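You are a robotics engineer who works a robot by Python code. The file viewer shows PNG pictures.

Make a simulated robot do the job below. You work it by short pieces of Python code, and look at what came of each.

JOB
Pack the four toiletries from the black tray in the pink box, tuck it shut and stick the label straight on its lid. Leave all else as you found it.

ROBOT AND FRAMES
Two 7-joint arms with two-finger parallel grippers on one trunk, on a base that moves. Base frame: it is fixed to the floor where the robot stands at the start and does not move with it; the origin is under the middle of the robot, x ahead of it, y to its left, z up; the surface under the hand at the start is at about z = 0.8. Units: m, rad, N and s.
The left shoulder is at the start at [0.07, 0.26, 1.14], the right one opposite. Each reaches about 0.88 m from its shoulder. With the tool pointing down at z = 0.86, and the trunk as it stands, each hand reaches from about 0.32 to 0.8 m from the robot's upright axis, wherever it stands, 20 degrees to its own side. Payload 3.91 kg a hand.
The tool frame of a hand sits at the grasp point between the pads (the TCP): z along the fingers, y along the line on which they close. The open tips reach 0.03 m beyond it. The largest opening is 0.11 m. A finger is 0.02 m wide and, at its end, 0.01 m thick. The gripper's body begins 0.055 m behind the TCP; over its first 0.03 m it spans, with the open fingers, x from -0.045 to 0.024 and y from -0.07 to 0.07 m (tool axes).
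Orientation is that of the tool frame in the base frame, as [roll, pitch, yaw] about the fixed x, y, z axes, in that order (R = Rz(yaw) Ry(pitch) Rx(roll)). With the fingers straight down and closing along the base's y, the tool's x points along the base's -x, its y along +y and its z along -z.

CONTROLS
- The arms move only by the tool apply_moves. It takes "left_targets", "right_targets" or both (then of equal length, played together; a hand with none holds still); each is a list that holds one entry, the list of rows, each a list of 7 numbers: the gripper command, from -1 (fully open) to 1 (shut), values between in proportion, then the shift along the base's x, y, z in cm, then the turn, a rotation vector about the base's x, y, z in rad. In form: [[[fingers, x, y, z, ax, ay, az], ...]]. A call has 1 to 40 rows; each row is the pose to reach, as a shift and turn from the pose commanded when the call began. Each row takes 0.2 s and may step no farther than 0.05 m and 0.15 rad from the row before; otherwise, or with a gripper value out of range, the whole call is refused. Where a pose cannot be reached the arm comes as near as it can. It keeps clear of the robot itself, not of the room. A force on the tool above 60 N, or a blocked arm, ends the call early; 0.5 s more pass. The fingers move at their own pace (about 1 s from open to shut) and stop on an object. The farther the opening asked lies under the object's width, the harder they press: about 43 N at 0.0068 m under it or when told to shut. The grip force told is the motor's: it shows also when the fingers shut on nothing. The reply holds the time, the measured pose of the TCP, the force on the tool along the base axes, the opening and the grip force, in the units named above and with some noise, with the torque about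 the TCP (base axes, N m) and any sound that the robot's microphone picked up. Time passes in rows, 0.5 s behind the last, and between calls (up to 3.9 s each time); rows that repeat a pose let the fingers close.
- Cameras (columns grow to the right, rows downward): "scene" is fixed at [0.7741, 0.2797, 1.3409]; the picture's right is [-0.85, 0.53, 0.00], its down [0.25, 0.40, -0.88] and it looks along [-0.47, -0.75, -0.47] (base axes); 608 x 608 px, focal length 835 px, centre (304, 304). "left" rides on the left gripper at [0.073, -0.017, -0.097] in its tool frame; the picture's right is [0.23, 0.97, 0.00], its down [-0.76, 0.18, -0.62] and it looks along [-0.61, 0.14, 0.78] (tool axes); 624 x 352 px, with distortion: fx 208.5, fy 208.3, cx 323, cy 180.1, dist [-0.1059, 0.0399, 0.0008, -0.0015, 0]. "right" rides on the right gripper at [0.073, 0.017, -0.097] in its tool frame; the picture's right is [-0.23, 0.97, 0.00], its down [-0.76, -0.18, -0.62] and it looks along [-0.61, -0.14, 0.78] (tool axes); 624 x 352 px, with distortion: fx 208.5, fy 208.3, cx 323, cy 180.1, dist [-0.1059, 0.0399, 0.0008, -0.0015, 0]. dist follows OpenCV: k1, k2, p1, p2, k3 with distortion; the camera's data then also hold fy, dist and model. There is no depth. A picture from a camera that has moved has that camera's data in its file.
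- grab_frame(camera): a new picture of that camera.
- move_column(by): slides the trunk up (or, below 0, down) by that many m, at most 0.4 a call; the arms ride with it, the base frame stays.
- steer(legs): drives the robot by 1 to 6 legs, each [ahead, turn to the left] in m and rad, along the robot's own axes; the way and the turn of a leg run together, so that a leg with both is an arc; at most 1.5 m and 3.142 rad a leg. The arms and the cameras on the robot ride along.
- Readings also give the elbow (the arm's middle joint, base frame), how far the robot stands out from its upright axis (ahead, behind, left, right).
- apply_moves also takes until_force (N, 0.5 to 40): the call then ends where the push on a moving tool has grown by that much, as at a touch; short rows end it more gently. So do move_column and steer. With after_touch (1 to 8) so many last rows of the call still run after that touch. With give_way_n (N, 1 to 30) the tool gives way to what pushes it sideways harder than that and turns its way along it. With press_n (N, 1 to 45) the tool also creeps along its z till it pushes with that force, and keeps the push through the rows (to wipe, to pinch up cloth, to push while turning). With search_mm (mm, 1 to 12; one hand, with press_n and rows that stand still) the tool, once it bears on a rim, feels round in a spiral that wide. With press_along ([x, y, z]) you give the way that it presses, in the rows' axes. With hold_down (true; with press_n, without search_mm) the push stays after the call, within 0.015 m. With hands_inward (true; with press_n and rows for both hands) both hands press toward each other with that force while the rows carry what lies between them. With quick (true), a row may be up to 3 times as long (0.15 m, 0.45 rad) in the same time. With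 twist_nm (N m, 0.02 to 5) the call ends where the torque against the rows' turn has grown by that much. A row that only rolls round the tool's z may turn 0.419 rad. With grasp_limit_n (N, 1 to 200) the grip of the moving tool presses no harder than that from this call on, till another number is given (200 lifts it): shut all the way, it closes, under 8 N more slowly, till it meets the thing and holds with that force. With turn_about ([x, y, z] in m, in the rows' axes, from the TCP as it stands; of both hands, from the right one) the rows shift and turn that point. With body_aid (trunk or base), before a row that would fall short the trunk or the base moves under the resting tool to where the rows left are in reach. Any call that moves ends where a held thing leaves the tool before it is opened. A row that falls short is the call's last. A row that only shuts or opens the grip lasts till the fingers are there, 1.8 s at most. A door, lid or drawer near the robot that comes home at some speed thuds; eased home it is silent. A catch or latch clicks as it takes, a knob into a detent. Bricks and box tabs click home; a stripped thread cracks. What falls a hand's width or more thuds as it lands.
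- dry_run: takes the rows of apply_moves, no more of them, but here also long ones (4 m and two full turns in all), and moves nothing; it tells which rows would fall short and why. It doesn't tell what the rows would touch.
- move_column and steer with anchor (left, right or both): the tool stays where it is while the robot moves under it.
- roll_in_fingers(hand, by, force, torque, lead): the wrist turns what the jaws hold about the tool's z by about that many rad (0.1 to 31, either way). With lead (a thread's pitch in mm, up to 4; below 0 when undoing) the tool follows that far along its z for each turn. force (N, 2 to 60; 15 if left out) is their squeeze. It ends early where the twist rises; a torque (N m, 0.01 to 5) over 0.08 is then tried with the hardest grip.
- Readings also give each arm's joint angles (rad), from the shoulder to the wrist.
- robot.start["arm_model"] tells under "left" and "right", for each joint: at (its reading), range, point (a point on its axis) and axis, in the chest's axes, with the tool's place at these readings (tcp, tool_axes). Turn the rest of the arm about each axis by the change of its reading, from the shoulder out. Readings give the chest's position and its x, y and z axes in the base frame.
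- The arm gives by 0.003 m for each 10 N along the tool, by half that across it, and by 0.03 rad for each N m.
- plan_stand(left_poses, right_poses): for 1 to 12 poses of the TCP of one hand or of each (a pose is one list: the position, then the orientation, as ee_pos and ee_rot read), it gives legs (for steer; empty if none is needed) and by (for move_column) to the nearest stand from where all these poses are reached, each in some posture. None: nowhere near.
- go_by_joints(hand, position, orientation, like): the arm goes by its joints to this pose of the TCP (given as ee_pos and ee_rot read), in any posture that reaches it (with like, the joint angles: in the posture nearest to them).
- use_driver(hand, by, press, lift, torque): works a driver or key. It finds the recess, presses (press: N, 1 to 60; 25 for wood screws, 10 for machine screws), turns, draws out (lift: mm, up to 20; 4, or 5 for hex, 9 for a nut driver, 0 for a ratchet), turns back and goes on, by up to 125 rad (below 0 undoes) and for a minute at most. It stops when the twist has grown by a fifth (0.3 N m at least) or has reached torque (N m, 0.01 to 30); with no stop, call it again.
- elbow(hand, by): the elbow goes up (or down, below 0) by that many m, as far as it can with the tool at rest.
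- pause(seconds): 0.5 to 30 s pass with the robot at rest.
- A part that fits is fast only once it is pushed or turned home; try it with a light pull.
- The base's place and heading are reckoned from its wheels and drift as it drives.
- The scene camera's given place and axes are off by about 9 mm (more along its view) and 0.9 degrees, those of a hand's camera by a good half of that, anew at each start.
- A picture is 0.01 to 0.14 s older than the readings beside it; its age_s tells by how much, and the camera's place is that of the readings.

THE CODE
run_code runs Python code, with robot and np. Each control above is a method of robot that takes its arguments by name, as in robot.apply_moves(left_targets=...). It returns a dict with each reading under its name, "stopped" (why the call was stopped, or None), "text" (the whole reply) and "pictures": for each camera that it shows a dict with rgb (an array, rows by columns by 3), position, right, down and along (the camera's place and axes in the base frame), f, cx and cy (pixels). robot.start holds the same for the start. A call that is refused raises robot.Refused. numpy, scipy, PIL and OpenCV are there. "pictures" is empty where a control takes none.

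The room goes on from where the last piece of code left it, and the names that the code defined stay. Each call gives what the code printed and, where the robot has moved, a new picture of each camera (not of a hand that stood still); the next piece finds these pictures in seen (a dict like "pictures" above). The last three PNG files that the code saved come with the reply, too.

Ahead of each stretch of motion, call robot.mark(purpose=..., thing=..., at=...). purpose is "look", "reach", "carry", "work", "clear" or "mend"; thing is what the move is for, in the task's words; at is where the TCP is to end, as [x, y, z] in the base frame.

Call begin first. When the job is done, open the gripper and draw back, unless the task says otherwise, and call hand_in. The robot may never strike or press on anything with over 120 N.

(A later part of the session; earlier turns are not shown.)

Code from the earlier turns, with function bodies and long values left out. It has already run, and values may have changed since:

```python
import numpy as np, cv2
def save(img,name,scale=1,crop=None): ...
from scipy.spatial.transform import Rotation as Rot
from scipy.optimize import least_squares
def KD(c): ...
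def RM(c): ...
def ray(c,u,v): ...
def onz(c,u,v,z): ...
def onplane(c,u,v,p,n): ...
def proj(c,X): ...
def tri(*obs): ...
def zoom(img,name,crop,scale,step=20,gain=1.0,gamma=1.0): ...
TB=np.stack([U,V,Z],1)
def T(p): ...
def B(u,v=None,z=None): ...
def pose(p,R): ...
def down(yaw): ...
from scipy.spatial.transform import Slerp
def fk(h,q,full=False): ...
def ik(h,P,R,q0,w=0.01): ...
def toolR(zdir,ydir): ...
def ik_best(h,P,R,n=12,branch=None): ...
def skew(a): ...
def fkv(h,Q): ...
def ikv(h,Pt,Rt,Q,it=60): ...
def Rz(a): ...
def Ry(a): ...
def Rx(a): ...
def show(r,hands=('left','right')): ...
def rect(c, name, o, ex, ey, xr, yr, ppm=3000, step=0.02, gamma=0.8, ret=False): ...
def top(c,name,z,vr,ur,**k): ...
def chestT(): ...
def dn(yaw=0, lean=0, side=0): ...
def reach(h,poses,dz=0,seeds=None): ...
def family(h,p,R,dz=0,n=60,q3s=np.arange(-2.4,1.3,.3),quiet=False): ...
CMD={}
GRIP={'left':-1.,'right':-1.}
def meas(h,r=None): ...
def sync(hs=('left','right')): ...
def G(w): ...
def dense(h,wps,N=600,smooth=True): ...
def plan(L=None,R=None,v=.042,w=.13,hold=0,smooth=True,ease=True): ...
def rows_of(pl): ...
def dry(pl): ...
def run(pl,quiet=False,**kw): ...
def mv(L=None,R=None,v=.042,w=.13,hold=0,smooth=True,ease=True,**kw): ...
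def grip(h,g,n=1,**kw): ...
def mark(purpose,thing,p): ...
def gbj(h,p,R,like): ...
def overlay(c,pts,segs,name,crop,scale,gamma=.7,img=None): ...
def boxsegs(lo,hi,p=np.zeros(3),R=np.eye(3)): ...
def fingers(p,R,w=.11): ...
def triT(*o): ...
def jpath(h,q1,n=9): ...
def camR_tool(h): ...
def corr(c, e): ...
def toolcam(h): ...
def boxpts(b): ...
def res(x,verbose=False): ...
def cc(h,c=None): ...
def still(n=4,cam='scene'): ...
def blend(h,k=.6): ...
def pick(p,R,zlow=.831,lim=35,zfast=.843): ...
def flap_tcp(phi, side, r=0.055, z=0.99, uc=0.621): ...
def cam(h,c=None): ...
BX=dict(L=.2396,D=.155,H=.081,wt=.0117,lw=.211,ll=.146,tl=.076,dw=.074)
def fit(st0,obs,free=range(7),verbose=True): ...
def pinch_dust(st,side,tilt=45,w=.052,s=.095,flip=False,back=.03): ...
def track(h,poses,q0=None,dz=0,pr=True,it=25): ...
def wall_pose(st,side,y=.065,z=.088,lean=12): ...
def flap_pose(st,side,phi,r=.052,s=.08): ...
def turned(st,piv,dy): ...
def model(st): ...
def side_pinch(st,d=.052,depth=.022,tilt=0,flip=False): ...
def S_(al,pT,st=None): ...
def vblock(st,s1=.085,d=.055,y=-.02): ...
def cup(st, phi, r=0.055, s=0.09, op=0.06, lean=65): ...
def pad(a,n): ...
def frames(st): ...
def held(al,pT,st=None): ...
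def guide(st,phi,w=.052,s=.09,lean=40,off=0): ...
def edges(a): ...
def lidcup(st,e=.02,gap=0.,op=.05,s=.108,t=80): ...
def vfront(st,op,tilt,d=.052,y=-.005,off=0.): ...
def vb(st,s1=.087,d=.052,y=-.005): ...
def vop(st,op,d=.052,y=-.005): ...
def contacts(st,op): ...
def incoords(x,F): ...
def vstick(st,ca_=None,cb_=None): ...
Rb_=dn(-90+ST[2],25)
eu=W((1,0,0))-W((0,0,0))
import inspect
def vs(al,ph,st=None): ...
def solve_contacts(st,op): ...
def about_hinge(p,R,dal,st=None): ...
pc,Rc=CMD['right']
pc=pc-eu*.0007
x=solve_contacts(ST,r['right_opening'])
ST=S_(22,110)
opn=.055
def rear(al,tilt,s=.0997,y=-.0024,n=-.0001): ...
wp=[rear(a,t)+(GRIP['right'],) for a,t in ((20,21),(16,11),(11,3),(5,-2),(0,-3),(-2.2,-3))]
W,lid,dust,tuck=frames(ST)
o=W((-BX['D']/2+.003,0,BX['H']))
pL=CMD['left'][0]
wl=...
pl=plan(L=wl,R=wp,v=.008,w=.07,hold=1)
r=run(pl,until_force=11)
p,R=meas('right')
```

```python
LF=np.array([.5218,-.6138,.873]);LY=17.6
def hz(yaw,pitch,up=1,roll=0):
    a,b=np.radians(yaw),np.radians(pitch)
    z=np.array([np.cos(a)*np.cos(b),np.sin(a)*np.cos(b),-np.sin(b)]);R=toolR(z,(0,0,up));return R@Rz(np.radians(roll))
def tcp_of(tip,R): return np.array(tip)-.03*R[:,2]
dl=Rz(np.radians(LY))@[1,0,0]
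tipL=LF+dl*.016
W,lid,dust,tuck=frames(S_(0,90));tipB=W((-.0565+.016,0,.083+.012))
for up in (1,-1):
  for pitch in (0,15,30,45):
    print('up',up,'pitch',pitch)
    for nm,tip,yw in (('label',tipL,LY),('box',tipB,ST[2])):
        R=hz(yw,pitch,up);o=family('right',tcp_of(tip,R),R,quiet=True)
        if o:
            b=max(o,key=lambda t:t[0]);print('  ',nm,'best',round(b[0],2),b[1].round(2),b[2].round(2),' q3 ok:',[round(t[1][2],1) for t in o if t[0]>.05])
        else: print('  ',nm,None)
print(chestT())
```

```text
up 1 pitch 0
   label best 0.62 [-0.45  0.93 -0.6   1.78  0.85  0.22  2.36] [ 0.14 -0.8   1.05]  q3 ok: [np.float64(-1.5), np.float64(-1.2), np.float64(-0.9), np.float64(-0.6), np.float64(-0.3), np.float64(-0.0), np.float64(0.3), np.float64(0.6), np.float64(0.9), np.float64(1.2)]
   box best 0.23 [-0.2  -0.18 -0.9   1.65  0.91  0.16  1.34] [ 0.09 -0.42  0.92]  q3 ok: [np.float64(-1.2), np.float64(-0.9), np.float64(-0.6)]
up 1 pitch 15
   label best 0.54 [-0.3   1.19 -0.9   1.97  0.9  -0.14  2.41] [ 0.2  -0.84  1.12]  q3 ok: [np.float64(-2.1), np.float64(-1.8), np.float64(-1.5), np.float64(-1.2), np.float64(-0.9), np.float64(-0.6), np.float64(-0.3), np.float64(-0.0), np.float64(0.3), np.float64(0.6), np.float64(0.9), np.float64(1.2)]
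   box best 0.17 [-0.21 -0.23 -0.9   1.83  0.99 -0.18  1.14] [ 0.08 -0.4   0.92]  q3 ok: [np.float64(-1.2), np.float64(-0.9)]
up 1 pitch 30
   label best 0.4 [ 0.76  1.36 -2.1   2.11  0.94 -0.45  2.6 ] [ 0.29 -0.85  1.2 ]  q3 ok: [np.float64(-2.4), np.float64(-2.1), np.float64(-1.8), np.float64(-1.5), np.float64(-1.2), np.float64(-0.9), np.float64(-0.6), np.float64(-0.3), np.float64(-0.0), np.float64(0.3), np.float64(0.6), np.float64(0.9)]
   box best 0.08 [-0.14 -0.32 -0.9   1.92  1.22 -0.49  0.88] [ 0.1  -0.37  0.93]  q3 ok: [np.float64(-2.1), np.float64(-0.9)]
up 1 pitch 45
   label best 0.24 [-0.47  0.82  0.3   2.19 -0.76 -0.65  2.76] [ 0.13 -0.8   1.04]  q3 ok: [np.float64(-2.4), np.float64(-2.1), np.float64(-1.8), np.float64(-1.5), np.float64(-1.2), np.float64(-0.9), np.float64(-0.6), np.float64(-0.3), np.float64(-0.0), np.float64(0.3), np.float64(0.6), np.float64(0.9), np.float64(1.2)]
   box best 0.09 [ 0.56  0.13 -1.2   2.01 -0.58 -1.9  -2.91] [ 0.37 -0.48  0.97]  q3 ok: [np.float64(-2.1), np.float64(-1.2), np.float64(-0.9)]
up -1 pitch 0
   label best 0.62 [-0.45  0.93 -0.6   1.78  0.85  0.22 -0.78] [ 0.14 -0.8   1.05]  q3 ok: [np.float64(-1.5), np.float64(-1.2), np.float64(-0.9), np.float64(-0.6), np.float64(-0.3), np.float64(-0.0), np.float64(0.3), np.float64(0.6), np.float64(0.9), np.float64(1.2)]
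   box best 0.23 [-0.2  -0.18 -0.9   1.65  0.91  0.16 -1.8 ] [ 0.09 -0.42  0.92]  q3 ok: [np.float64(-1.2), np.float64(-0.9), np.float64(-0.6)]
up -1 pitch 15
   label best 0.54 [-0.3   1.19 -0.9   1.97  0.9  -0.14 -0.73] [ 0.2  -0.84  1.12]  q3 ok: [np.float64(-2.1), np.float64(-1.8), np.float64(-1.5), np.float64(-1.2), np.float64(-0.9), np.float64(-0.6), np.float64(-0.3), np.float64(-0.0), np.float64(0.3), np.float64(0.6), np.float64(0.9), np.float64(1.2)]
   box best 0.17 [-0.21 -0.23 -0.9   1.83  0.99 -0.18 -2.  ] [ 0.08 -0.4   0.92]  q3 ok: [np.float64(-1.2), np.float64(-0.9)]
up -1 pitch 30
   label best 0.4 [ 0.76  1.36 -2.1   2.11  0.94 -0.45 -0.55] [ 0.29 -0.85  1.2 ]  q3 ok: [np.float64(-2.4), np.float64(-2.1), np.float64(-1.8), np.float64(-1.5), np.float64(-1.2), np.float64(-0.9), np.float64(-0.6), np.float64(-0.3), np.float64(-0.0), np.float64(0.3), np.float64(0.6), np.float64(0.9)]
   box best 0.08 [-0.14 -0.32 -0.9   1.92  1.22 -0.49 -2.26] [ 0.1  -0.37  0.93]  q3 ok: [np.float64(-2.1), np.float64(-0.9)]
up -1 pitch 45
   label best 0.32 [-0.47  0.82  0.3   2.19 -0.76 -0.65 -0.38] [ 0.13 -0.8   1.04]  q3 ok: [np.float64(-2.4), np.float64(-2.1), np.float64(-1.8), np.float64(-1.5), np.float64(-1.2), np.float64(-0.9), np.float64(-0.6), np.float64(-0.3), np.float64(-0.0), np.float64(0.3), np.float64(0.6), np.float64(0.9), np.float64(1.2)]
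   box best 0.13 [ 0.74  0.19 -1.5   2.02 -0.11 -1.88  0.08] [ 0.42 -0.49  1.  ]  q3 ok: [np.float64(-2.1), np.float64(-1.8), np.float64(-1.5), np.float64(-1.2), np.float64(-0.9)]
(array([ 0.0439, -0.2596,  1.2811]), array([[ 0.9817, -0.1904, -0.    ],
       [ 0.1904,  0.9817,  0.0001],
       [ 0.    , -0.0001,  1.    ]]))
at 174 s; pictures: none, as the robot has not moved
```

```python
def seq(up,pitch,dy=0):
    p0,R0=CMD['right'];g=G(.03)
    R1=hz(LY+dy,pitch,up);R2=hz(ST[2]+dy,pitch,up)
    pre=tcp_of(tipL,R1)-dl*.06
    Rm=Slerp([0,1],Rot.from_matrix([R0,R1]))(.45).as_matrix()
    return [(p0+[0,0,.04],R0,g),(np.array([.48,-.42,1.0]),Rm,g),(pre+[0,0,.02],R1,g),(tcp_of(tipL,R1),R1,g),(tcp_of(tipL,R1)+[-.03,0,.06],R1,g),(tcp_of(tipB,R2)+[0,0,.05],R2,g),(tcp_of(tipB,R2),R2,g)]
for up,pitch,dy in ((-1,0,0),(-1,15,0),(-1,30,0),(-1,45,0),(-1,15,25),(1,15,0),(1,30,0)):
    print(up,pitch,dy);pl=plan(R=seq(up,pitch,dy));dry(pl)
```

```text
-1 0 0
dry 31 rows: right hand would fall short: row 7, 8, 9, 10, 11, 12, 13, 14, 15, 16, 17, 18, 19, 20, 21, 22, 23, 24, 25, 26, 27, 28, 29, 30, 31 (row 7: joint 3, 4 at its end (1 is at the shoulder); short by 0.015 m and 0.035 rad; another posture of the arm reaches the last pose; with body_aid the robot looks for a place from which the rows are in reach)
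-1 15 0
dry 31 rows: right hand would fall short: row 8, 9, 10, 11, 12, 13, 14, 15, 16, 17, 18, 19, 20, 21, 22, 23, 24, 25, 26, 27, 28, 29, 30, 31 (row 8: joint 3, 4 at its end (1 is at the shoulder); short by 0.039 m and 0.087 rad; another posture of the arm reaches the last pose; with body_aid the robot looks for a place from which the rows are in reach)
-1 30 0
dry 30 rows: right hand would fall short: row 8, 9, 10, 11, 12, 13, 14, 15, 16, 17, 18, 19, 20, 21, 22, 23, 24, 25, 26, 27, 28, 29, 30 (row 8: joint 3, 4 at its end (1 is at the shoulder); short by 0.03 m and 0.07 rad; another posture of the arm reaches the last pose; with body_aid the robot looks for a place from which the rows are in reach)
-1 45 0
dry 30 rows: right hand would fall short: row 9, 10, 11, 12, 13, 14, 19, 20, 21, 22, 23, 24, 25, 26, 27, 28, 29, 30 (row 9: joint 3, 4 at its end (1 is at the shoulder); short by 0.04 m and 0.07 rad; the last pose is in reach with the trunk moved by 0.05 m; with body_aid the robot looks for a place from which the rows are in reach)
-1 15 25
dry 31 rows: right hand would fall short: row 8, 9, 10, 11, 12, 13, 14, 15, 16 (row 8: joint 3, 4 at its end (1 is at the shoulder); short by 0.038 m and 0.105 rad; another posture of the arm reaches the last pose; with body_aid the robot looks for a place from which the rows are in reach)
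1 15 0
dry 41 rows: right hand would fall short: row 38, 39, 40 (row 38: joint 2, 5 at its end (1 is at the shoulder); short by 0.015 m and 2.269 rad; another posture of the arm reaches the last pose; with body_aid the robot looks for a place from which the rows are in reach)
1 30 0
dry 41 rows: right hand would fall short: row 29, 30, 31, 32, 33, 34, 35, 36, 37, 38, 39, 40 (row 29: joint 4 at its end (1 is at the shoulder); short by 0.006 m and 0.0 rad; another posture of the arm reaches the last pose; with body_aid the robot looks for a place from which the rows are in reach)
at 174 s; pictures: scene
```

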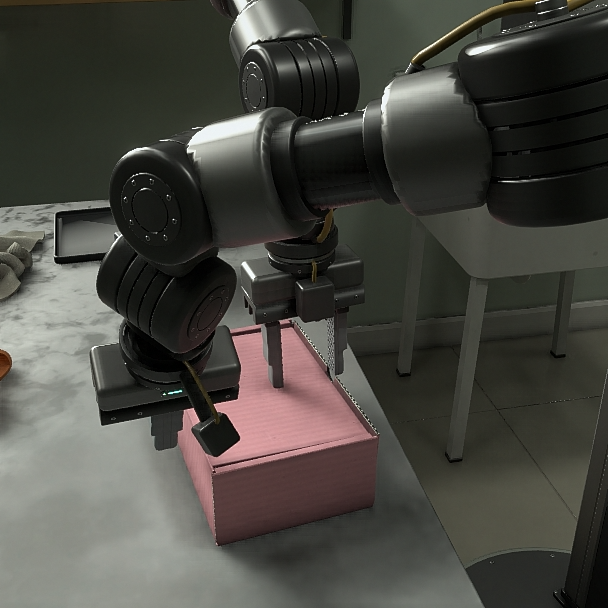

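```python
for up,pitch,dy in ((1,0,0),(1,8,0),(1,8,10),(1,8,20),(1,15,10),(1,15,20),(1,25,10),(1,25,20),(1,0,15)):
    print(up,pitch,dy,end=' ');pl=plan(R=seq(up,pitch,dy),v=.045,w=.145);dry(pl)
    for nm,tip,yw in (('label',tipL,LY),('box',tipB,ST[2])):
        R=hz(yw+dy,pitch,up)
        for dz in (0,.08):
            o=family('right',tcp_of(tip,R),R,dz=dz,quiet=True)
            if o:
                b=max(o,key=lambda t:t[0]);print('     ',nm,dz,'best',round(b[0],2),b[1].round(2),b[2].round(2),' q3 ok:',[round(float(t[1][2]),1) for t in o if t[0]>.05])
```

```text
1 0 0 dry 38 rows: every row is in reach
      label 0 best 0.62 [-0.45  0.93 -0.6   1.78  0.85  0.22  2.36] [ 0.14 -0.8   1.05]  q3 ok: [-1.5, -1.2, -0.9, -0.6, -0.3, -0.0, 0.3, 0.6, 0.9, 1.2]
      label 0.08 best 0.71 [-0.44  0.62 -0.3   1.49  0.49  0.49  2.25] [ 0.1  -0.73  1.07]  q3 ok: [-1.5, -1.2, -0.9, -0.6, -0.3, -0.0, 0.3, 0.6, 0.9, 1.2]
      box 0 best 0.23 [-0.2  -0.18 -0.9   1.65  0.91  0.16  1.34] [ 0.09 -0.42  0.92]  q3 ok: [-1.2, -0.9, -0.6]
      box 0.08 best 0.22 [-0.14 -0.18 -0.9   1.3   0.99  0.3   1.62] [ 0.11 -0.42  0.99]  q3 ok: [-1.2, -0.9, -0.6]
1 8 0 dry 38 rows: right hand would fall short: row 36, 37, 38 (row 36: joint 2, 5 at its end (1 is at the shoulder); short by 0.015 m and 2.339 rad; another posture of the arm reaches the last pose; with body_aid the robot looks for a place from which the rows are in reach)
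      label 0 best 0.62 [-0.47  1.02 -0.6   1.9   0.79  0.04  2.35] [ 0.15 -0.82  1.08]  q3 ok: [-1.8, -1.5, -1.2, -0.9, -0.6, -0.3, -0.0, 0.3, 0.6, 0.9, 1.2]
      label 0.08 best 0.67 [-0.48  0.7  -0.3   1.63  0.43  0.29  2.24] [ 0.1  -0.76  1.09]  q3 ok: [-1.8, -1.5, -1.2, -0.9, -0.6, -0.3, -0.0, 0.3, 0.6, 0.9, 1.2]
      box 0 best 0.2 [-0.22 -0.2  -0.9   1.75  0.94 -0.02  1.24] [ 0.08 -0.42  0.92]  q3 ok: [-1.2, -0.9]
      box 0.08 best 0.23 [-0.16 -0.17 -0.9   1.45  0.96  0.1   1.51] [ 0.11 -0.42  0.99]  q3 ok: [-1.2, -0.9, -0.6]
1 8 10 dry 37 rows: every row is in reach
      label 0 best 0.69 [-0.46  0.33  0.6   1.82 -0.73  0.21  1.95] [ 0.06 -0.66  0.95]  q3 ok: [-2.1, -1.8, -1.5, -1.2, -0.9, -0.6, -0.3, -0.0, 0.3, 0.6, 0.9]
      label 0.08 best 0.69 [-0.46  0.44  0.3   1.54 -0.45  0.42  1.89] [ 0.07 -0.69  1.05]  q3 ok: [-1.8, -1.5, -1.2, -0.9, -0.6, -0.3, -0.0, 0.3, 0.6, 0.9]
      box 0 best 0.34 [-0.01  0.05 -1.2   1.82  1.12 -0.24  1.39] [ 0.17 -0.49  0.9 ]  q3 ok: [-1.2, -0.9, -0.6]
      box 0.08 best 0.39 [-0.    0.05 -1.2   1.52  1.07 -0.11  1.66] [ 0.17 -0.49  0.98]  q3 ok: [-1.5, -1.2, -0.9, -0.6]
1 8 20 dry 36 rows: every row is in reach
      label 0 best 0.6 [-0.56  0.66  0.3   1.74 -0.42  0.43  2.1 ] [ 0.08 -0.76  1.02]  q3 ok: [-2.4, -2.1, -1.8, -1.5, -1.2, -0.9, -0.6, -0.3, -0.0, 0.3, 0.6, 0.9]
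      label 0.08 best 0.76 [-0.39  0.54  0.3   1.42 -0.65  0.54  1.82] [ 0.11 -0.72  1.05]  q3 ok: [-2.1, -1.8, -1.5, -1.2, -0.9, -0.6, -0.3, -0.0, 0.3, 0.6, 0.9]
      box 0 best 0.52 [ 0.03  0.19 -1.2   1.91  0.94 -0.31  1.49] [ 0.19 -0.54  0.9 ]  q3 ok: [-1.5, -1.2, -0.9, -0.6, -0.3]
      box 0.08 best 0.57 [ 0.02  0.18 -1.2   1.61  0.89 -0.13  1.71] [ 0.19 -0.54  0.98]  q3 ok: [-1.8, -1.5, -1.2, -0.9, -0.6, -0.3]
1 15 10 dry 37 rows: every row is in reach
      label 0 best 0.62 [-0.48  0.37  0.6   1.9  -0.76  0.05  2.04] [ 0.06 -0.68  0.96]  q3 ok: [-2.4, -2.1, -1.8, -1.5, -1.2, -0.9, -0.6, -0.3, -0.0, 0.3, 0.6, 0.9]
      label 0.08 best 0.66 [-0.49  0.48  0.3   1.64 -0.45  0.25  1.95] [ 0.07 -0.71  1.05]  q3 ok: [-2.1, -1.8, -1.5, -1.2, -0.9, -0.6, -0.3, -0.0, 0.3, 0.6, 0.9]
      box 0 best 0.31 [-0.2  -0.1  -0.9   1.93  0.85 -0.32  1.19] [ 0.1  -0.45  0.91]  q3 ok: [-1.2, -0.9, -0.6]
      box 0.08 best 0.38 [ 0.01  0.06 -1.2   1.62  1.08 -0.28  1.59] [ 0.17 -0.49  0.98]  q3 ok: [-2.4, -1.5, -1.2, -0.9, -0.6]
1 15 20 dry 36 rows: every row is in reach
      label 0 best 0.56 [-0.44  0.48  0.6   1.79 -0.9   0.19  2.01] [ 0.09 -0.71  0.97]  q3 ok: [-2.4, -2.1, -1.8, -1.5, -1.2, -0.9, -0.6, -0.3, -0.0, 0.3, 0.6, 0.9]
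      label 0.08 best 0.72 [-0.43  0.57  0.3   1.53 -0.63  0.38  1.9 ] [ 0.1  -0.73  1.06]  q3 ok: [-2.4, -2.1, -1.8, -1.5, -1.2, -0.9, -0.6, -0.3, -0.0, 0.3, 0.6, 0.9]
      box 0 best 0.48 [ 0.05  0.17 -1.2   1.98  0.99 -0.5   1.41] [ 0.2  -0.53  0.9 ]  q3 ok: [-2.4, -1.5, -1.2, -0.9, -0.6]
      box 0.08 best 0.57 [ 0.03  0.19 -1.2   1.71  0.89 -0.32  1.66] [ 0.19 -0.54  0.98]  q3 ok: [-2.4, -1.8, -1.5, -1.2, -0.9, -0.6, -0.3]
1 25 10 dry 36 rows: right hand would fall short: row 34 (row 34: the arm would meet the robot's body; short by 0.036 m and 0.035 rad; another posture of the arm reaches the last pose; with body_aid the robot looks for a place from which the rows are in reach)
      label 0 best 0.52 [-0.47  0.44  0.6   2.   -0.84 -0.16  2.18] [ 0.07 -0.7   0.97]  q3 ok: [-2.4, -2.1, -1.8, -1.5, -1.2, -0.9, -0.6, -0.3, -0.0, 0.3, 0.6, 0.9]
      label 0.08 best 0.65 [-0.5   0.54  0.3   1.76 -0.49  0.01  2.05] [ 0.07 -0.72  1.07]  q3 ok: [-2.4, -2.1, -1.8, -1.5, -1.2, -0.9, -0.6, -0.3, -0.0, 0.3, 0.6, 0.9]
      box 0 best 0.24 [-0.16 -0.16 -0.9   2.    0.99 -0.55  1.01] [ 0.11 -0.43  0.91]  q3 ok: [-2.4, -2.1, -1.8, -1.2, -0.9]
      box 0.08 best 0.33 [ 0.04  0.05 -1.2   1.72  1.14 -0.54  1.47] [ 0.19 -0.49  0.98]  q3 ok: [-2.1, -1.5, -1.2, -0.9, -0.6]
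1 25 20 dry 35 rows: every row is in reach
      label 0 best 0.54 [-0.62  0.83  0.3   1.92 -0.46  0.08  2.29] [ 0.1  -0.8   1.06]  q3 ok: [-2.4, -2.1, -1.8, -1.5, -1.2, -0.9, -0.6, -0.3, -0.0, 0.3, 0.6]
      label 0.08 best 0.7 [-0.45  0.62  0.3   1.66 -0.65  0.15  2.01] [ 0.1  -0.75  1.08]  q3 ok: [-2.4, -2.1, -1.8, -1.5, -1.2, -0.9, -0.6, -0.3, -0.0, 0.3, 0.6, 0.9]
      box 0 best 0.39 [-0.12 -0.01 -0.9   2.06  0.82 -0.7   1.15] [ 0.13 -0.48  0.9 ]  q3 ok: [-2.4, -2.1, -1.8, -1.5, -1.2, -0.9, -0.6]
      box 0.08 best 0.55 [ 0.07  0.18 -1.2   1.81  0.92 -0.59  1.58] [ 0.21 -0.53  0.99]  q3 ok: [-2.4, -1.8, -1.5, -1.2, -0.9, -0.6]
1 0 15 dry 36 rows: every row is in reach
      label 0 best 0.65 [-0.41  0.35  0.6   1.65 -0.82  0.44  1.85] [ 0.08 -0.67  0.95]  q3 ok: [-1.8, -1.5, -1.2, -0.9, -0.6, -0.3, -0.0, 0.3, 0.6, 0.9]
      label 0.08 best 0.78 [-0.38  0.46  0.3   1.35 -0.58  0.68  1.77] [ 0.1  -0.69  1.04]  q3 ok: [-1.5, -1.2, -0.9, -0.6, -0.3, -0.0, 0.3, 0.6, 0.9]
      box 0 best 0.46 [-0.    0.13 -1.2   1.77  1.01 -0.08  1.53] [ 0.18 -0.52  0.9 ]  q3 ok: [-1.5, -1.2, -0.9, -0.6]
      box 0.08 best 0.46 [ 0.    0.09 -1.2   1.44  1.01  0.09  1.77] [ 0.18 -0.5   0.98]  q3 ok: [-1.5, -1.2, -0.9, -0.6, -0.3]
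at 174 s; pictures: scene
```

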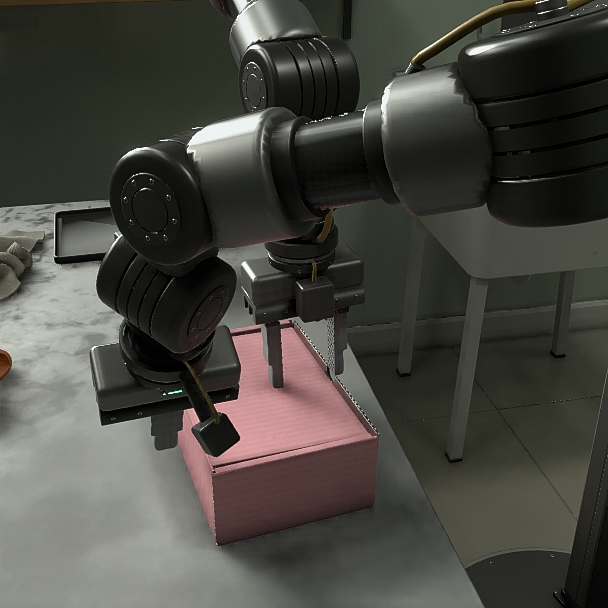

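```python
def lz(yaw,pitch,dy=12):
    return Rz(np.radians(yaw))@Ry(np.radians(pitch))@Rz(np.radians(dy))@toolR((1,0,0),(0,0,1))
p0,R0=CMD['right'];g=G(.034)
R1=lz(LY,10);pre=tcp_of(tipL,R1)-dl*.075+[0,0,.035]
Rm=Slerp([0,1],Rot.from_matrix([R0,R1]))
wp=[(p0+[0,-.005,.04],R0,GRIP['right']),(np.array([.485,-.30,1.0]),Rm(.2).as_matrix(),g),(np.array([.48,-.47,1.0]),Rm(.6).as_matrix(),g),(pre,R1,g)]
Lw=np.array([.60,-.09,1.0]);RLw=dn(-82.5,15)
pl=plan(R=wp,L=[(CMD['left'][0]+[0,0,.02],Rb_,1.),(Lw,RLw,1.),(Lw,RLw,1.),(Lw,RLw,1.)],v=.045,w=.14)
for p,R,gg in pl['right'][::2]:
    print(p.round(3),'z',R[:,2].round(2),'cam',(p+R@[.085,.017,-.097]).round(3),'wrist',(p-.19*R[:,2]).round(3))
dry(pl)
R2=lz(ST[2],10)
full=wp+[(tcp_of(tipL,R1),R1,g),(tcp_of(tipL,R1)+[-.03,0,.06],R1,g),(tcp_of(tipB,R2)+[0,0,.05],R2,g),(tcp_of(tipB,R2),R2,g),(tcp_of(tipB,R2)-eu*.06,R2,g)]
dry(plan(R=full,v=.048,w=.148))
```

```text
[ 0.485 -0.179  0.932] z [-0.03 -0.   -1.  ] cam [ 0.483 -0.265  1.029] wrist [ 0.491 -0.179  1.122]
[ 0.485 -0.211  0.978] z [-0.07  0.12 -0.99] cam [ 0.473 -0.307  1.065] wrist [ 0.498 -0.233  1.166]
[ 0.485 -0.276  0.998] z [-0.08  0.29 -0.95] cam [ 0.457 -0.38   1.07 ] wrist [ 0.5   -0.331  1.179]
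[ 0.485 -0.326  1.   ] z [-0.06  0.45 -0.89] cam [ 0.438 -0.433  1.057] wrist [ 0.495 -0.412  1.169]
[ 0.484 -0.367  1.   ] z [ 0.   0.6 -0.8] cam [ 0.419 -0.47   1.043] wrist [ 0.483 -0.48   1.153]
[ 0.483 -0.404  1.   ] z [ 0.1   0.71 -0.7 ] cam [ 0.399 -0.499  1.032] wrist [ 0.465 -0.539  1.133]
[ 0.481 -0.442  1.   ] z [ 0.21  0.78 -0.59] cam [ 0.381 -0.522  1.023] wrist [ 0.441 -0.59   1.112]
[ 0.479 -0.482  0.999] z [ 0.35  0.81 -0.48] cam [ 0.366 -0.542  1.017] wrist [ 0.414 -0.635  1.09 ]
[ 0.474 -0.522  0.989] z [ 0.49  0.79 -0.37] cam [ 0.351 -0.561  1.006] wrist [ 0.381 -0.672  1.06 ]
[ 0.465 -0.563  0.97 ] z [ 0.62  0.73 -0.28] cam [ 0.337 -0.579  0.989] wrist [ 0.346 -0.702  1.023]
[ 0.453 -0.605  0.943] z [ 0.75  0.63 -0.21] cam [ 0.326 -0.598  0.969] wrist [ 0.31  -0.723  0.983]
[ 0.442 -0.639  0.918] z [ 0.84  0.51 -0.18] cam [ 0.319 -0.615  0.953] wrist [ 0.283 -0.737  0.951]
dry 24 rows: every row is in reach
dry 37 rows: every row is in reach
at 174 s; pictures: scene
```

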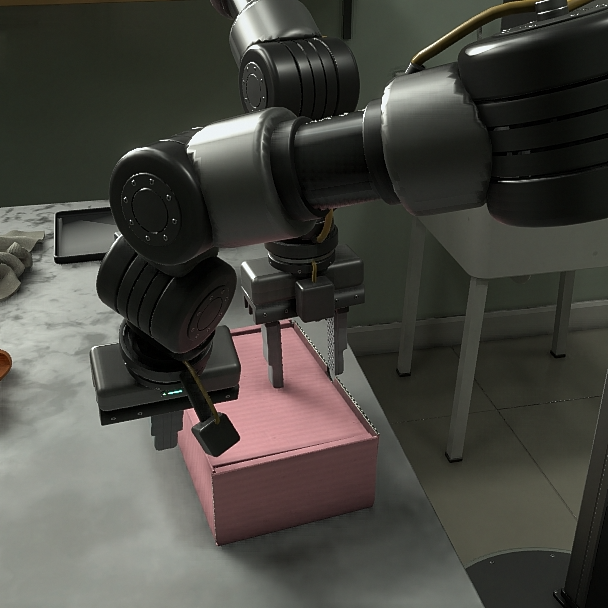

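```python
c=cam('scene',seen['scene'])
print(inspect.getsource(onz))
for nm,uv,z in (('wall foot',(400,352),0),('white leg',(403,373),0),('white leg2',(455,458),0),('table end',(60,205),.8)):
    print(nm,T(onz(c,uv,z)).round(2))
wp1=[(p0+[0,-.002,.03],R0,GRIP['right']),(np.array([.485,-.215,.985]),Rm(.06).as_matrix(),GRIP['right'])]
mark('clear','lid of the pink box',wp1[-1][0])
r=mv(R=wp1,L=[(CMD['left'][0]+[-.005,0,.035],dn(-82.5,21),1.),(Lw,RLw,1.)],v=.03,w=.1)
```

```text
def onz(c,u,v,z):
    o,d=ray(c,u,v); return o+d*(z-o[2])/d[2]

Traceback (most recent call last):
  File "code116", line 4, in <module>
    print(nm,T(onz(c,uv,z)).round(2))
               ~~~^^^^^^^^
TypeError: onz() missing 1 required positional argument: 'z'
at 174 s; pictures: none, as the robot has not moved
```

```python
for nm,uv,z in (('wall foot',(400,352),0),('white leg',(403,373),0),('white leg2',(455,458),0),('table end',(60,205),.8)):
    print(nm,T(onz(c,*uv,z)).round(2))
wp1=[(p0+[0,-.002,.03],R0,GRIP['right']),(np.array([.485,-.215,.985]),Rm(.06).as_matrix(),GRIP['right'])]
mark('clear','lid of the pink box',wp1[-1][0])
r=mv(R=wp1,L=[(CMD['left'][0]+[-.005,0,.035],dn(-82.5,21),1.),(Lw,RLw,1.)],v=.03,w=.1)
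```

```text
wall foot [-0.12 -1.59  0.  ]
white leg [-0.09 -1.47  0.  ]
white leg2 [-0.1  -1.06  0.  ]
table end [ 0.77 -0.94  0.8 ]
t 174.9 stopped: None
  left T [ 0.5992 -0.09    1.0005] rot [3.14, 0.263, 1.355] F [0.3 0.1 0.7] tq [-0.02, -0.02, 0.0] open 0.0 gf 24.8 q [ 1.64  0.24 -1.8   1.4  -1.13  0.21  1.14]
  right T [ 0.4836 -0.2176  0.9851] rot [3.081, 0.108, -1.92] F [-0.1  0.8  0.6] tq [-0.01, 0.02, -0.02] open 0.0537 gf 0.0 q [ 1.72  0.17 -1.9   1.9  -1.12  0.06  1.91]
  > left joints allow a turn about the tool's z of: [4.538, -1.92]
  > right joints allow a turn about the tool's z of: [1.047, -5.061]
   err left [-0.8 -0.   0.5] 0.002
   err right [-1.4 -2.6  0.1] 0.003
at 175 s; pictures: scene, right, left
```

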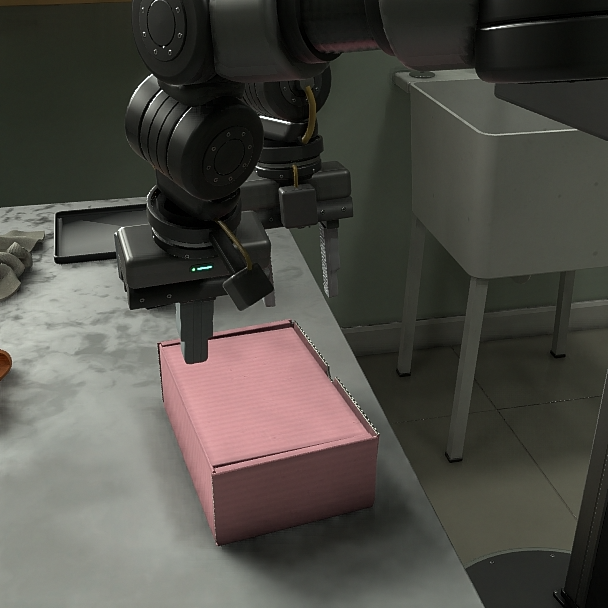

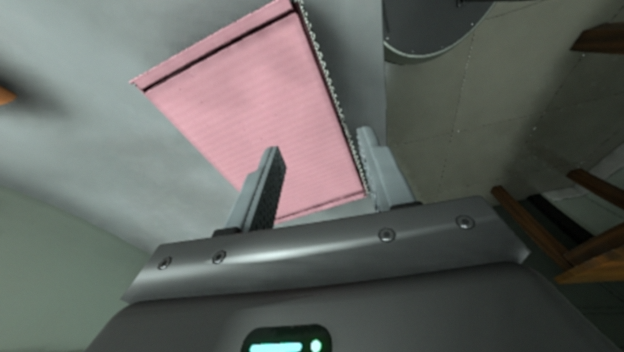

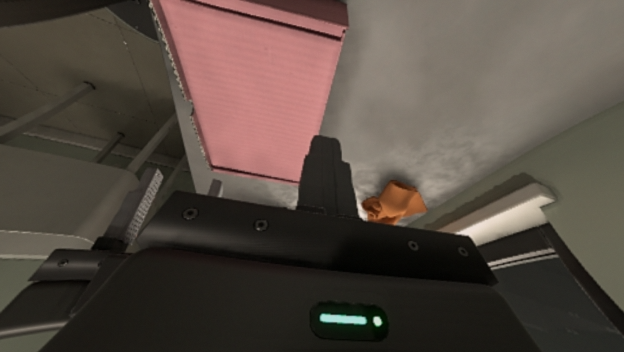

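```python
shut_pics=dict(seen);shut_c={k:cam(k,seen[k]) for k in seen}
wp=[(np.array([.485,-.31,1.0]),Rm(.22).as_matrix(),g),(np.array([.48,-.47,1.0]),Rm(.6).as_matrix(),g),(pre,R1,g)]
pl=plan(R=wp,v=.045,w=.14);d=dry(pl)
assert 'every row' in d['text']
mark('reach','label',pre)
r=run(pl);print(r['right_elbow'],T(r['right_elbow']))
```

```text
dry 21 rows: every row is in reach
t 179.6 stopped: None
  right T [ 0.4403 -0.649   0.9143] rot [1.741, -0.041, 1.739] F [ 0.4 -0.3  0. ] tq [-0.02, -0.04, 0.0] open 0.0336 gf 0.1 q [ 0.38  1.36 -2.05  1.93  1.39  0.16  2.58]
  > right joints allow a turn about the tool's z of: [0.349, -5.585]
   err right [ 0.4 -2.7  1.2] 0.005
[-0.0537, -0.8895, 1.1794] [ 0.2523 -0.8547  1.1794]
at 180 s; pictures: scene, right
```

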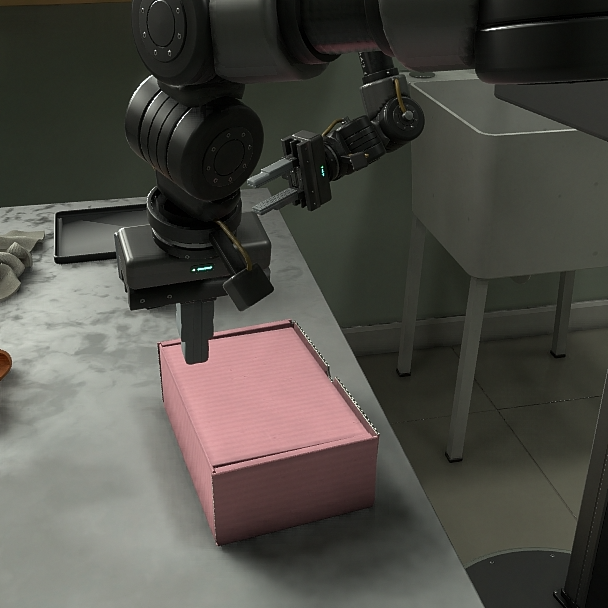

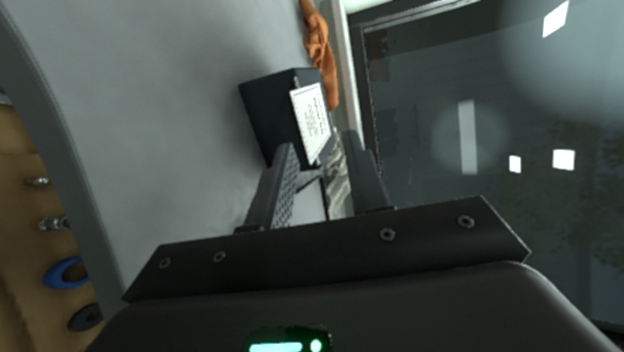

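```python
cR=cam('right',seen['right']);pre_c=cR
LC=np.array([(0.5104,-0.5773,.873),(0.5333,-0.6503,.873),(0.6418,-0.6148,.873),(0.6184,-0.542,.873)])
segs=[(LC[i-1],LC[i]) for i in range(4)]
zoom(seen['right']['rgb'],'a.png',(230,55,370,200),7,10,gamma=.6)
overlay(cR,LC,segs,'b.png',(230,55,370,200),7,gamma=.6)
print(proj(cR,LC@TB.T))
```

```text
[[286.9719  90.6054]
 [307.8392 165.4532]
 [328.2013 133.8992]
 [316.3633  81.7114]]
at 180 s; pictures: a.png, b.png
```

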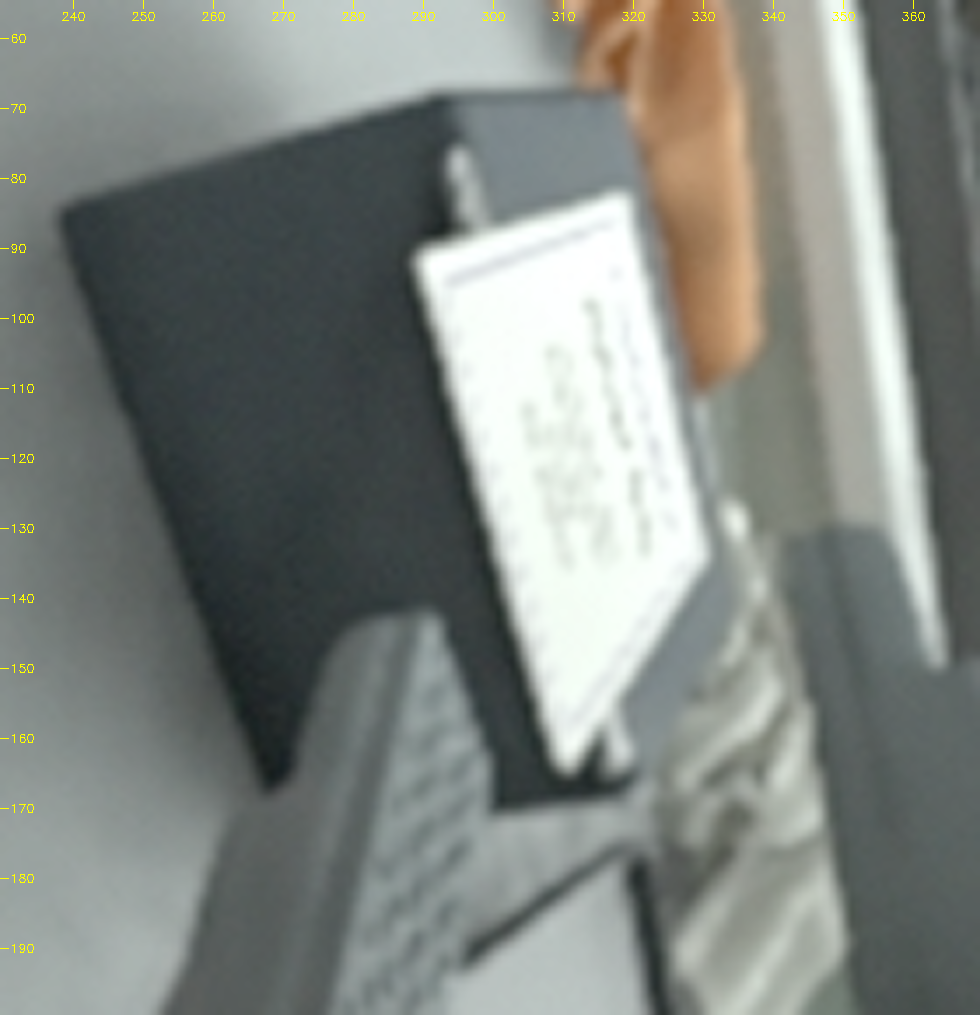

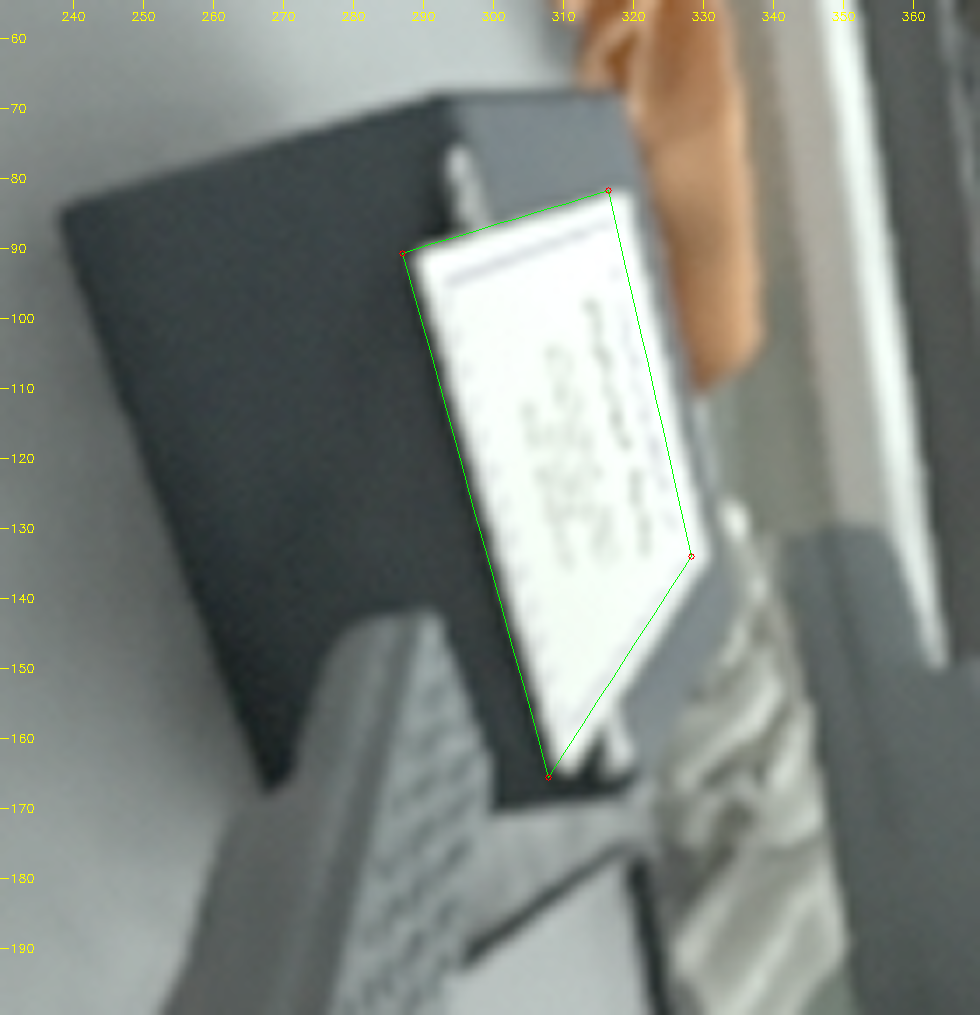

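```python
el=Rz(np.radians(LY))@[0,1,0]
def lc(p): p=np.array(p)-LF;return np.array([p@dl,p@el,p[2]+.873]).round(4)
for nm,uv,z in (('FLb',(238,84.5),.8),('FRb',(267.5,168),.8)):
    print(nm,lc(T(onz(cR,*uv,z))))
for z in (.873,.875,.877):
  print(z)
  for nm,uv in (('lFL',(289,90.8)),('lFR',(309.8,165.3)),('lBR',(330.5,134)),('lBL',(318.7,82.3)),('bFLt',(293,68.3)),('bBLt',(318,67.5)),('bFRt',(321,166)),('rodL',(295,76)),('rodR',(318,164))):
    print('  ',nm,lc(T(onz(cR,*uv,z))))
p,R=meas('right');print(lc(p+R@[0,0,.03]))
fs=fingers(p,R,r['right_opening']);overlay(cR,[],fs,'b.png',(230,100,400,240),6,gamma=.6)
```

```text
FLb [0.0393 0.0582 0.8   ]
FRb [ 0.0379 -0.0498  0.8   ]
0.873
   lFL [0.0049 0.0376 0.873 ]
   lFR [ 0.0055 -0.0406  0.873 ]
   lBR [ 0.1284 -0.0416  0.873 ]
   lBL [0.1264 0.0377 0.873 ]
   bFLt [0.0322 0.0575 0.873 ]
   bBLt [0.1423 0.058  0.873 ]
   bFRt [ 0.0422 -0.0585  0.873 ]
   rodL [0.0322 0.0499 0.873 ]
   rodR [ 0.0328 -0.0515  0.873 ]
0.875
   lFL [-0.0001  0.0376  0.875 ]
   lFR [ 0.0004 -0.0386  0.875 ]
   lBR [ 0.1202 -0.0395  0.875 ]
   lBL [0.1182 0.0377 0.875 ]
   bFLt [0.0264 0.057  0.875 ]
   bBLt [0.1338 0.0575 0.875 ]
   bFRt [ 0.0362 -0.056   0.875 ]
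   rodL [0.0264 0.0496 0.875 ]
   rodR [ 0.0271 -0.0491  0.875 ]
0.877
   lFL [-0.0052  0.0377  0.877 ]
   lFR [-0.0046 -0.0365  0.877 ]
   lBR [ 0.112  -0.0375  0.877 ]
   lBL [0.1101 0.0378 0.877 ]
   bFLt [0.0207 0.0566 0.877 ]
   bBLt [0.1252 0.0571 0.877 ]
   bFRt [ 0.0302 -0.0535  0.877 ]
   rodL [0.0207 0.0494 0.877 ]
   rodR [ 0.0213 -0.0468  0.877 ]
[-0.0594 -0.0026  0.9092]
at 180 s; pictures: b.png
```

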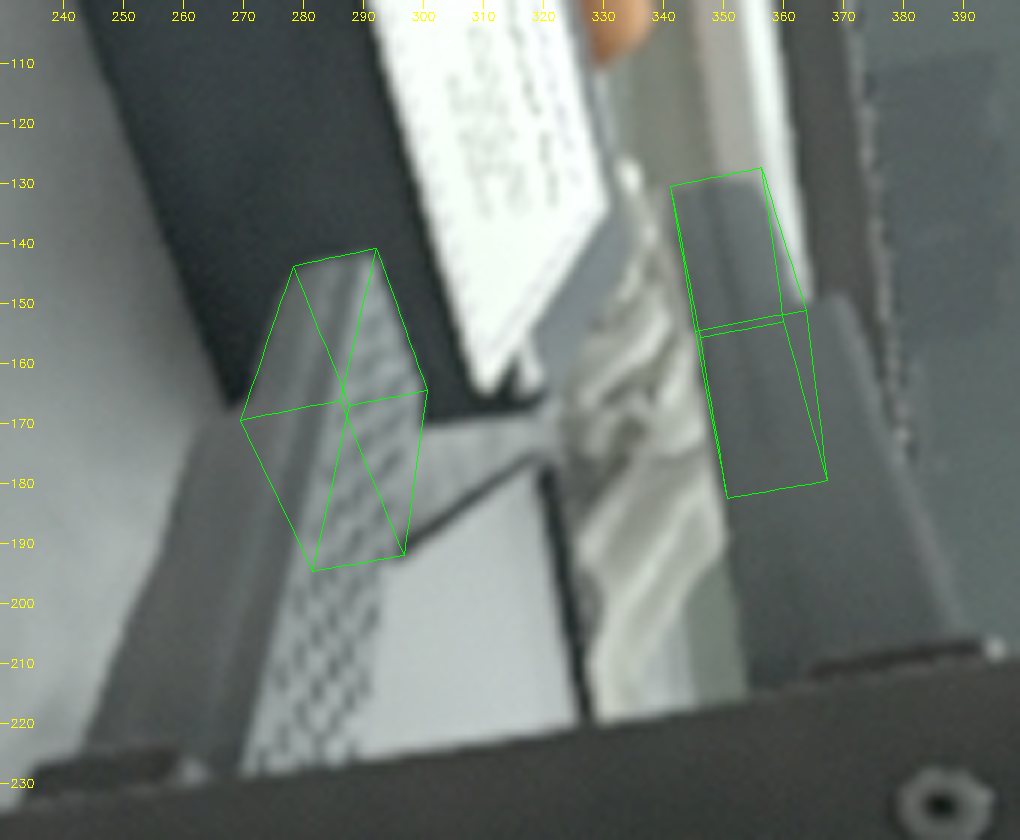

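```python
LF[2]=.875
R1=lz(LY,5)
def tipat(x,dz=0,y=0): return LF+dl*x+el*y+[0,0,dz]
wp=[(tcp_of(tipat(-.022,.006),R1),R1,g),(tcp_of(tipat(.010,0),R1),R1,g)]
pl=plan(R=wp,v=.02,w=.1,hold=1);d=dry(pl)
assert 'every row' in d['text']
mark('reach','label',wp[-1][0])
r=run(pl)
p,R=meas('right');print((p+R@[0,0,.03]-LF)@dl,(p+R@[0,0,.03]-LF)@el,(p+R@[0,0,.03])[2])
```

```text
dry 7 rows: every row is in reach
t 181.1 stopped: None
  right T [ 0.5071 -0.6277  0.875 ] rot [1.65, -0.016, 1.735] F [-0.   0.9  0. ] tq [0.04, 0.02, 0.01] open 0.0336 gf 0.1 q [ 0.22  1.21 -1.66  1.7   1.24  0.16  2.66]
  > right joints allow a turn about the tool's z of: [0.349, -5.585]
   err right [ 1.8 -2.1 -2.6] 0.008
0.011096261583548003 -0.0026718432236023998 0.8726266771535295
at 181 s; pictures: scene, right
```

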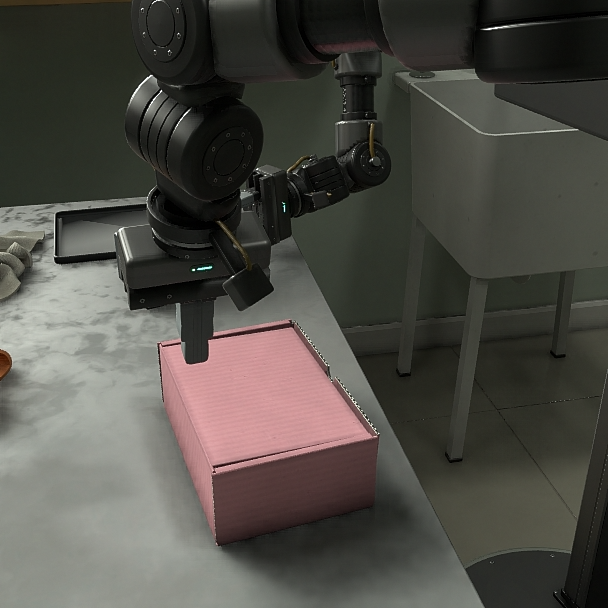

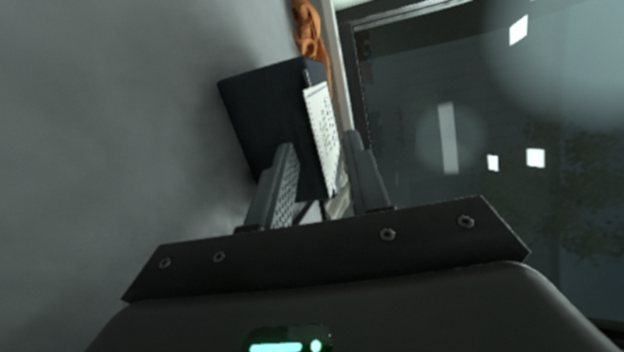

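```python
c2=cam('right',seen['right'])
zoom(seen['right']['rgb'],'a.png',(250,45,380,215),6,10,gamma=.6)
```

```text
at 181 s; pictures: a.png
```

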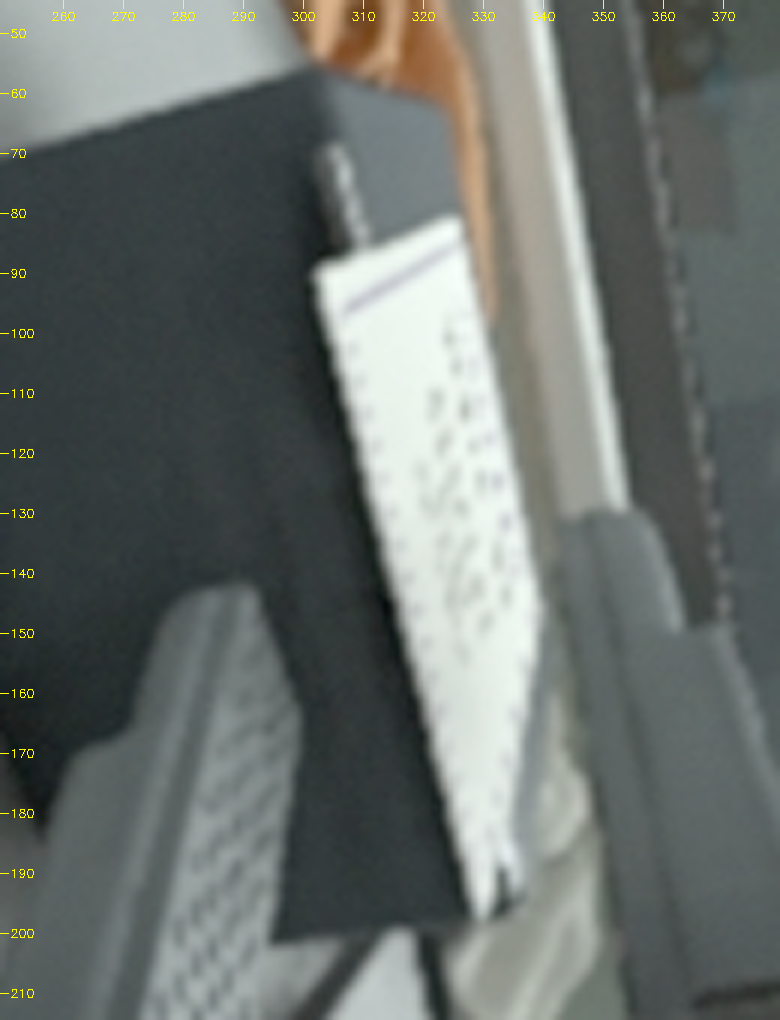

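```python
def labpts(x):
    u,v,z,yaw,L,W_=x[:6];Q=Rz(np.radians(yaw));o=np.array([u,v,z])
    return np.array([o+Q@a for a in ([0,W_/2,0],[0,-W_/2,0],[L,-W_/2,0],[L,W_/2,0])])
o1=np.array([(289,90.8),(309.8,165.3),(330.5,134),(318.7,82.3)]);o2=np.array([(302,88.7),(329.3,197.5),(339.5,146),(325.3,80.8)])
x0=np.array([*LF,LY,.114,.077])
f=lambda x:np.r_[(proj(pre_c,labpts(x)@TB.T)-o1).ravel(),(proj(c2,labpts(x)@TB.T)-o2).ravel(),(x-x0)/[.003,.003,.005,1,.003,.002]]
s=least_squares(f,x0,x_scale=[.001,.001,.001,1,.001,.001]);print(s.x.round(4),s.fun.round(1))
for z in (.872,.874):
    print(z,[( (T(onz(c2,*uv,z))-LF)@dl).round(4) for uv in ((305,69),(302,56),(335,194))])
print((T(onz(c2,218.5,82,.8))-LF)@dl, triT((pre_c,238,84.5),(c2,218.5,82)), triT((pre_c,293,68.3),(c2,302,56)), triT((pre_c,295,75.5),(c2,305,68.5)))
rr=robot.grab_frame(camera='right');print(rr.keys())
```

```text
[ 0.526  -0.6123  0.8728 17.6249  0.1175  0.0774] [-0.7 -1.3 -0.9 -1.4 -1.3 -0.7 -1.  -0.7  1.3  0.8  0.8  1.  -0.5  0.9  0.3  0.5  1.4  0.5 -0.4  0.   1.2  0.2]
0.872 [np.float64(0.0282), np.float64(0.0285), np.float64(0.0315)]
0.874 [np.float64(0.018), np.float64(0.0183), np.float64(0.0211)]
0.03843966314551145 (array([ 0.5275, -0.5518,  0.8094]), [0.0005, 0.0005]) (array([ 0.5418, -0.5453,  0.87  ]), [0.0012, 0.0012]) (array([ 0.5478, -0.5516,  0.8691]), [0.0006, 0.0006])
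dict_keys(['stopped', 'text', 'taken', 'pictures'])
at 181 s; pictures: none, as the robot has not moved
```

```python
pg=tcp_of(tipat(.0205,-.0003),R1)
mark('reach','label',pg)
r=mv(R=[(pg,R1,G(.016))],v=.006,w=.1,hold=1,until_force=5)
p,R=meas('right');t=p+R@[0,0,.03];print((t-LF)@dl,(t-LF)@el,t[2])
```

```text
t 182.3 stopped: None
  right T [ 0.5164 -0.6236  0.8766] rot [1.65, -0.016, 1.737] F [0.5 0.1 0.2] tq [0.03, 0.0, -0.03] open 0.0158 gf 0.1 q [ 0.23  1.21 -1.65  1.69  1.22  0.15  2.66]
  > right joints allow a turn about the tool's z of: [0.349, -5.585]
   err right [ 1.  -1.2 -0.7] 0.007
0.02114776235017753 -0.0015085362593846977 0.8742266771535295
at 182 s; pictures: scene, right
```

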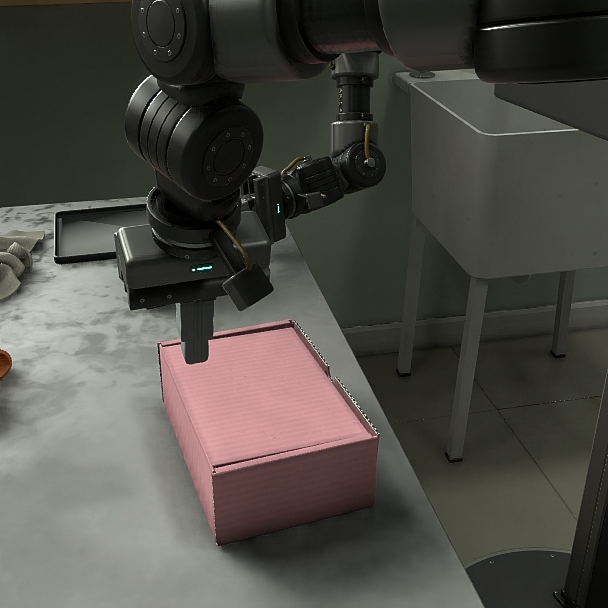

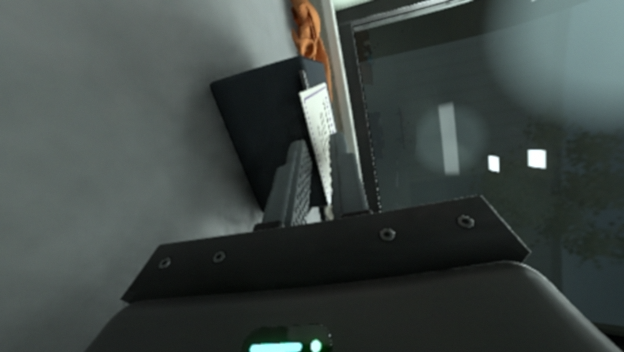

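```python
c3=cam('right',seen['right'])
zoom(seen['right']['rgb'],'a.png',(250,45,380,235),5,10,gamma=.6)
mark('reach','label',pg)
r=grip('right',1.,2)
P=robot.grab_frame(camera='right')['pictures']
zoom(P['right']['rgb'],'b.png',(250,45,380,235),5,10,gamma=.6)
```

```text
t 183.1 stopped: None
  right T [ 0.5152 -0.6246  0.8788] rot [1.641, -0.013, 1.739] F [-1.4  1.2  7. ] tq [-0.01, -0.33, -0.3] open 0.0002 gf 42.6 q [ 0.23  1.2  -1.64  1.69  1.23  0.16  2.67]
  > right joints allow a turn about the tool's z of: [0.349, -5.585]
   err right [-0.2 -2.3  1.5] 0.016
at 183 s; pictures: scene, right, a.png, b.png
```

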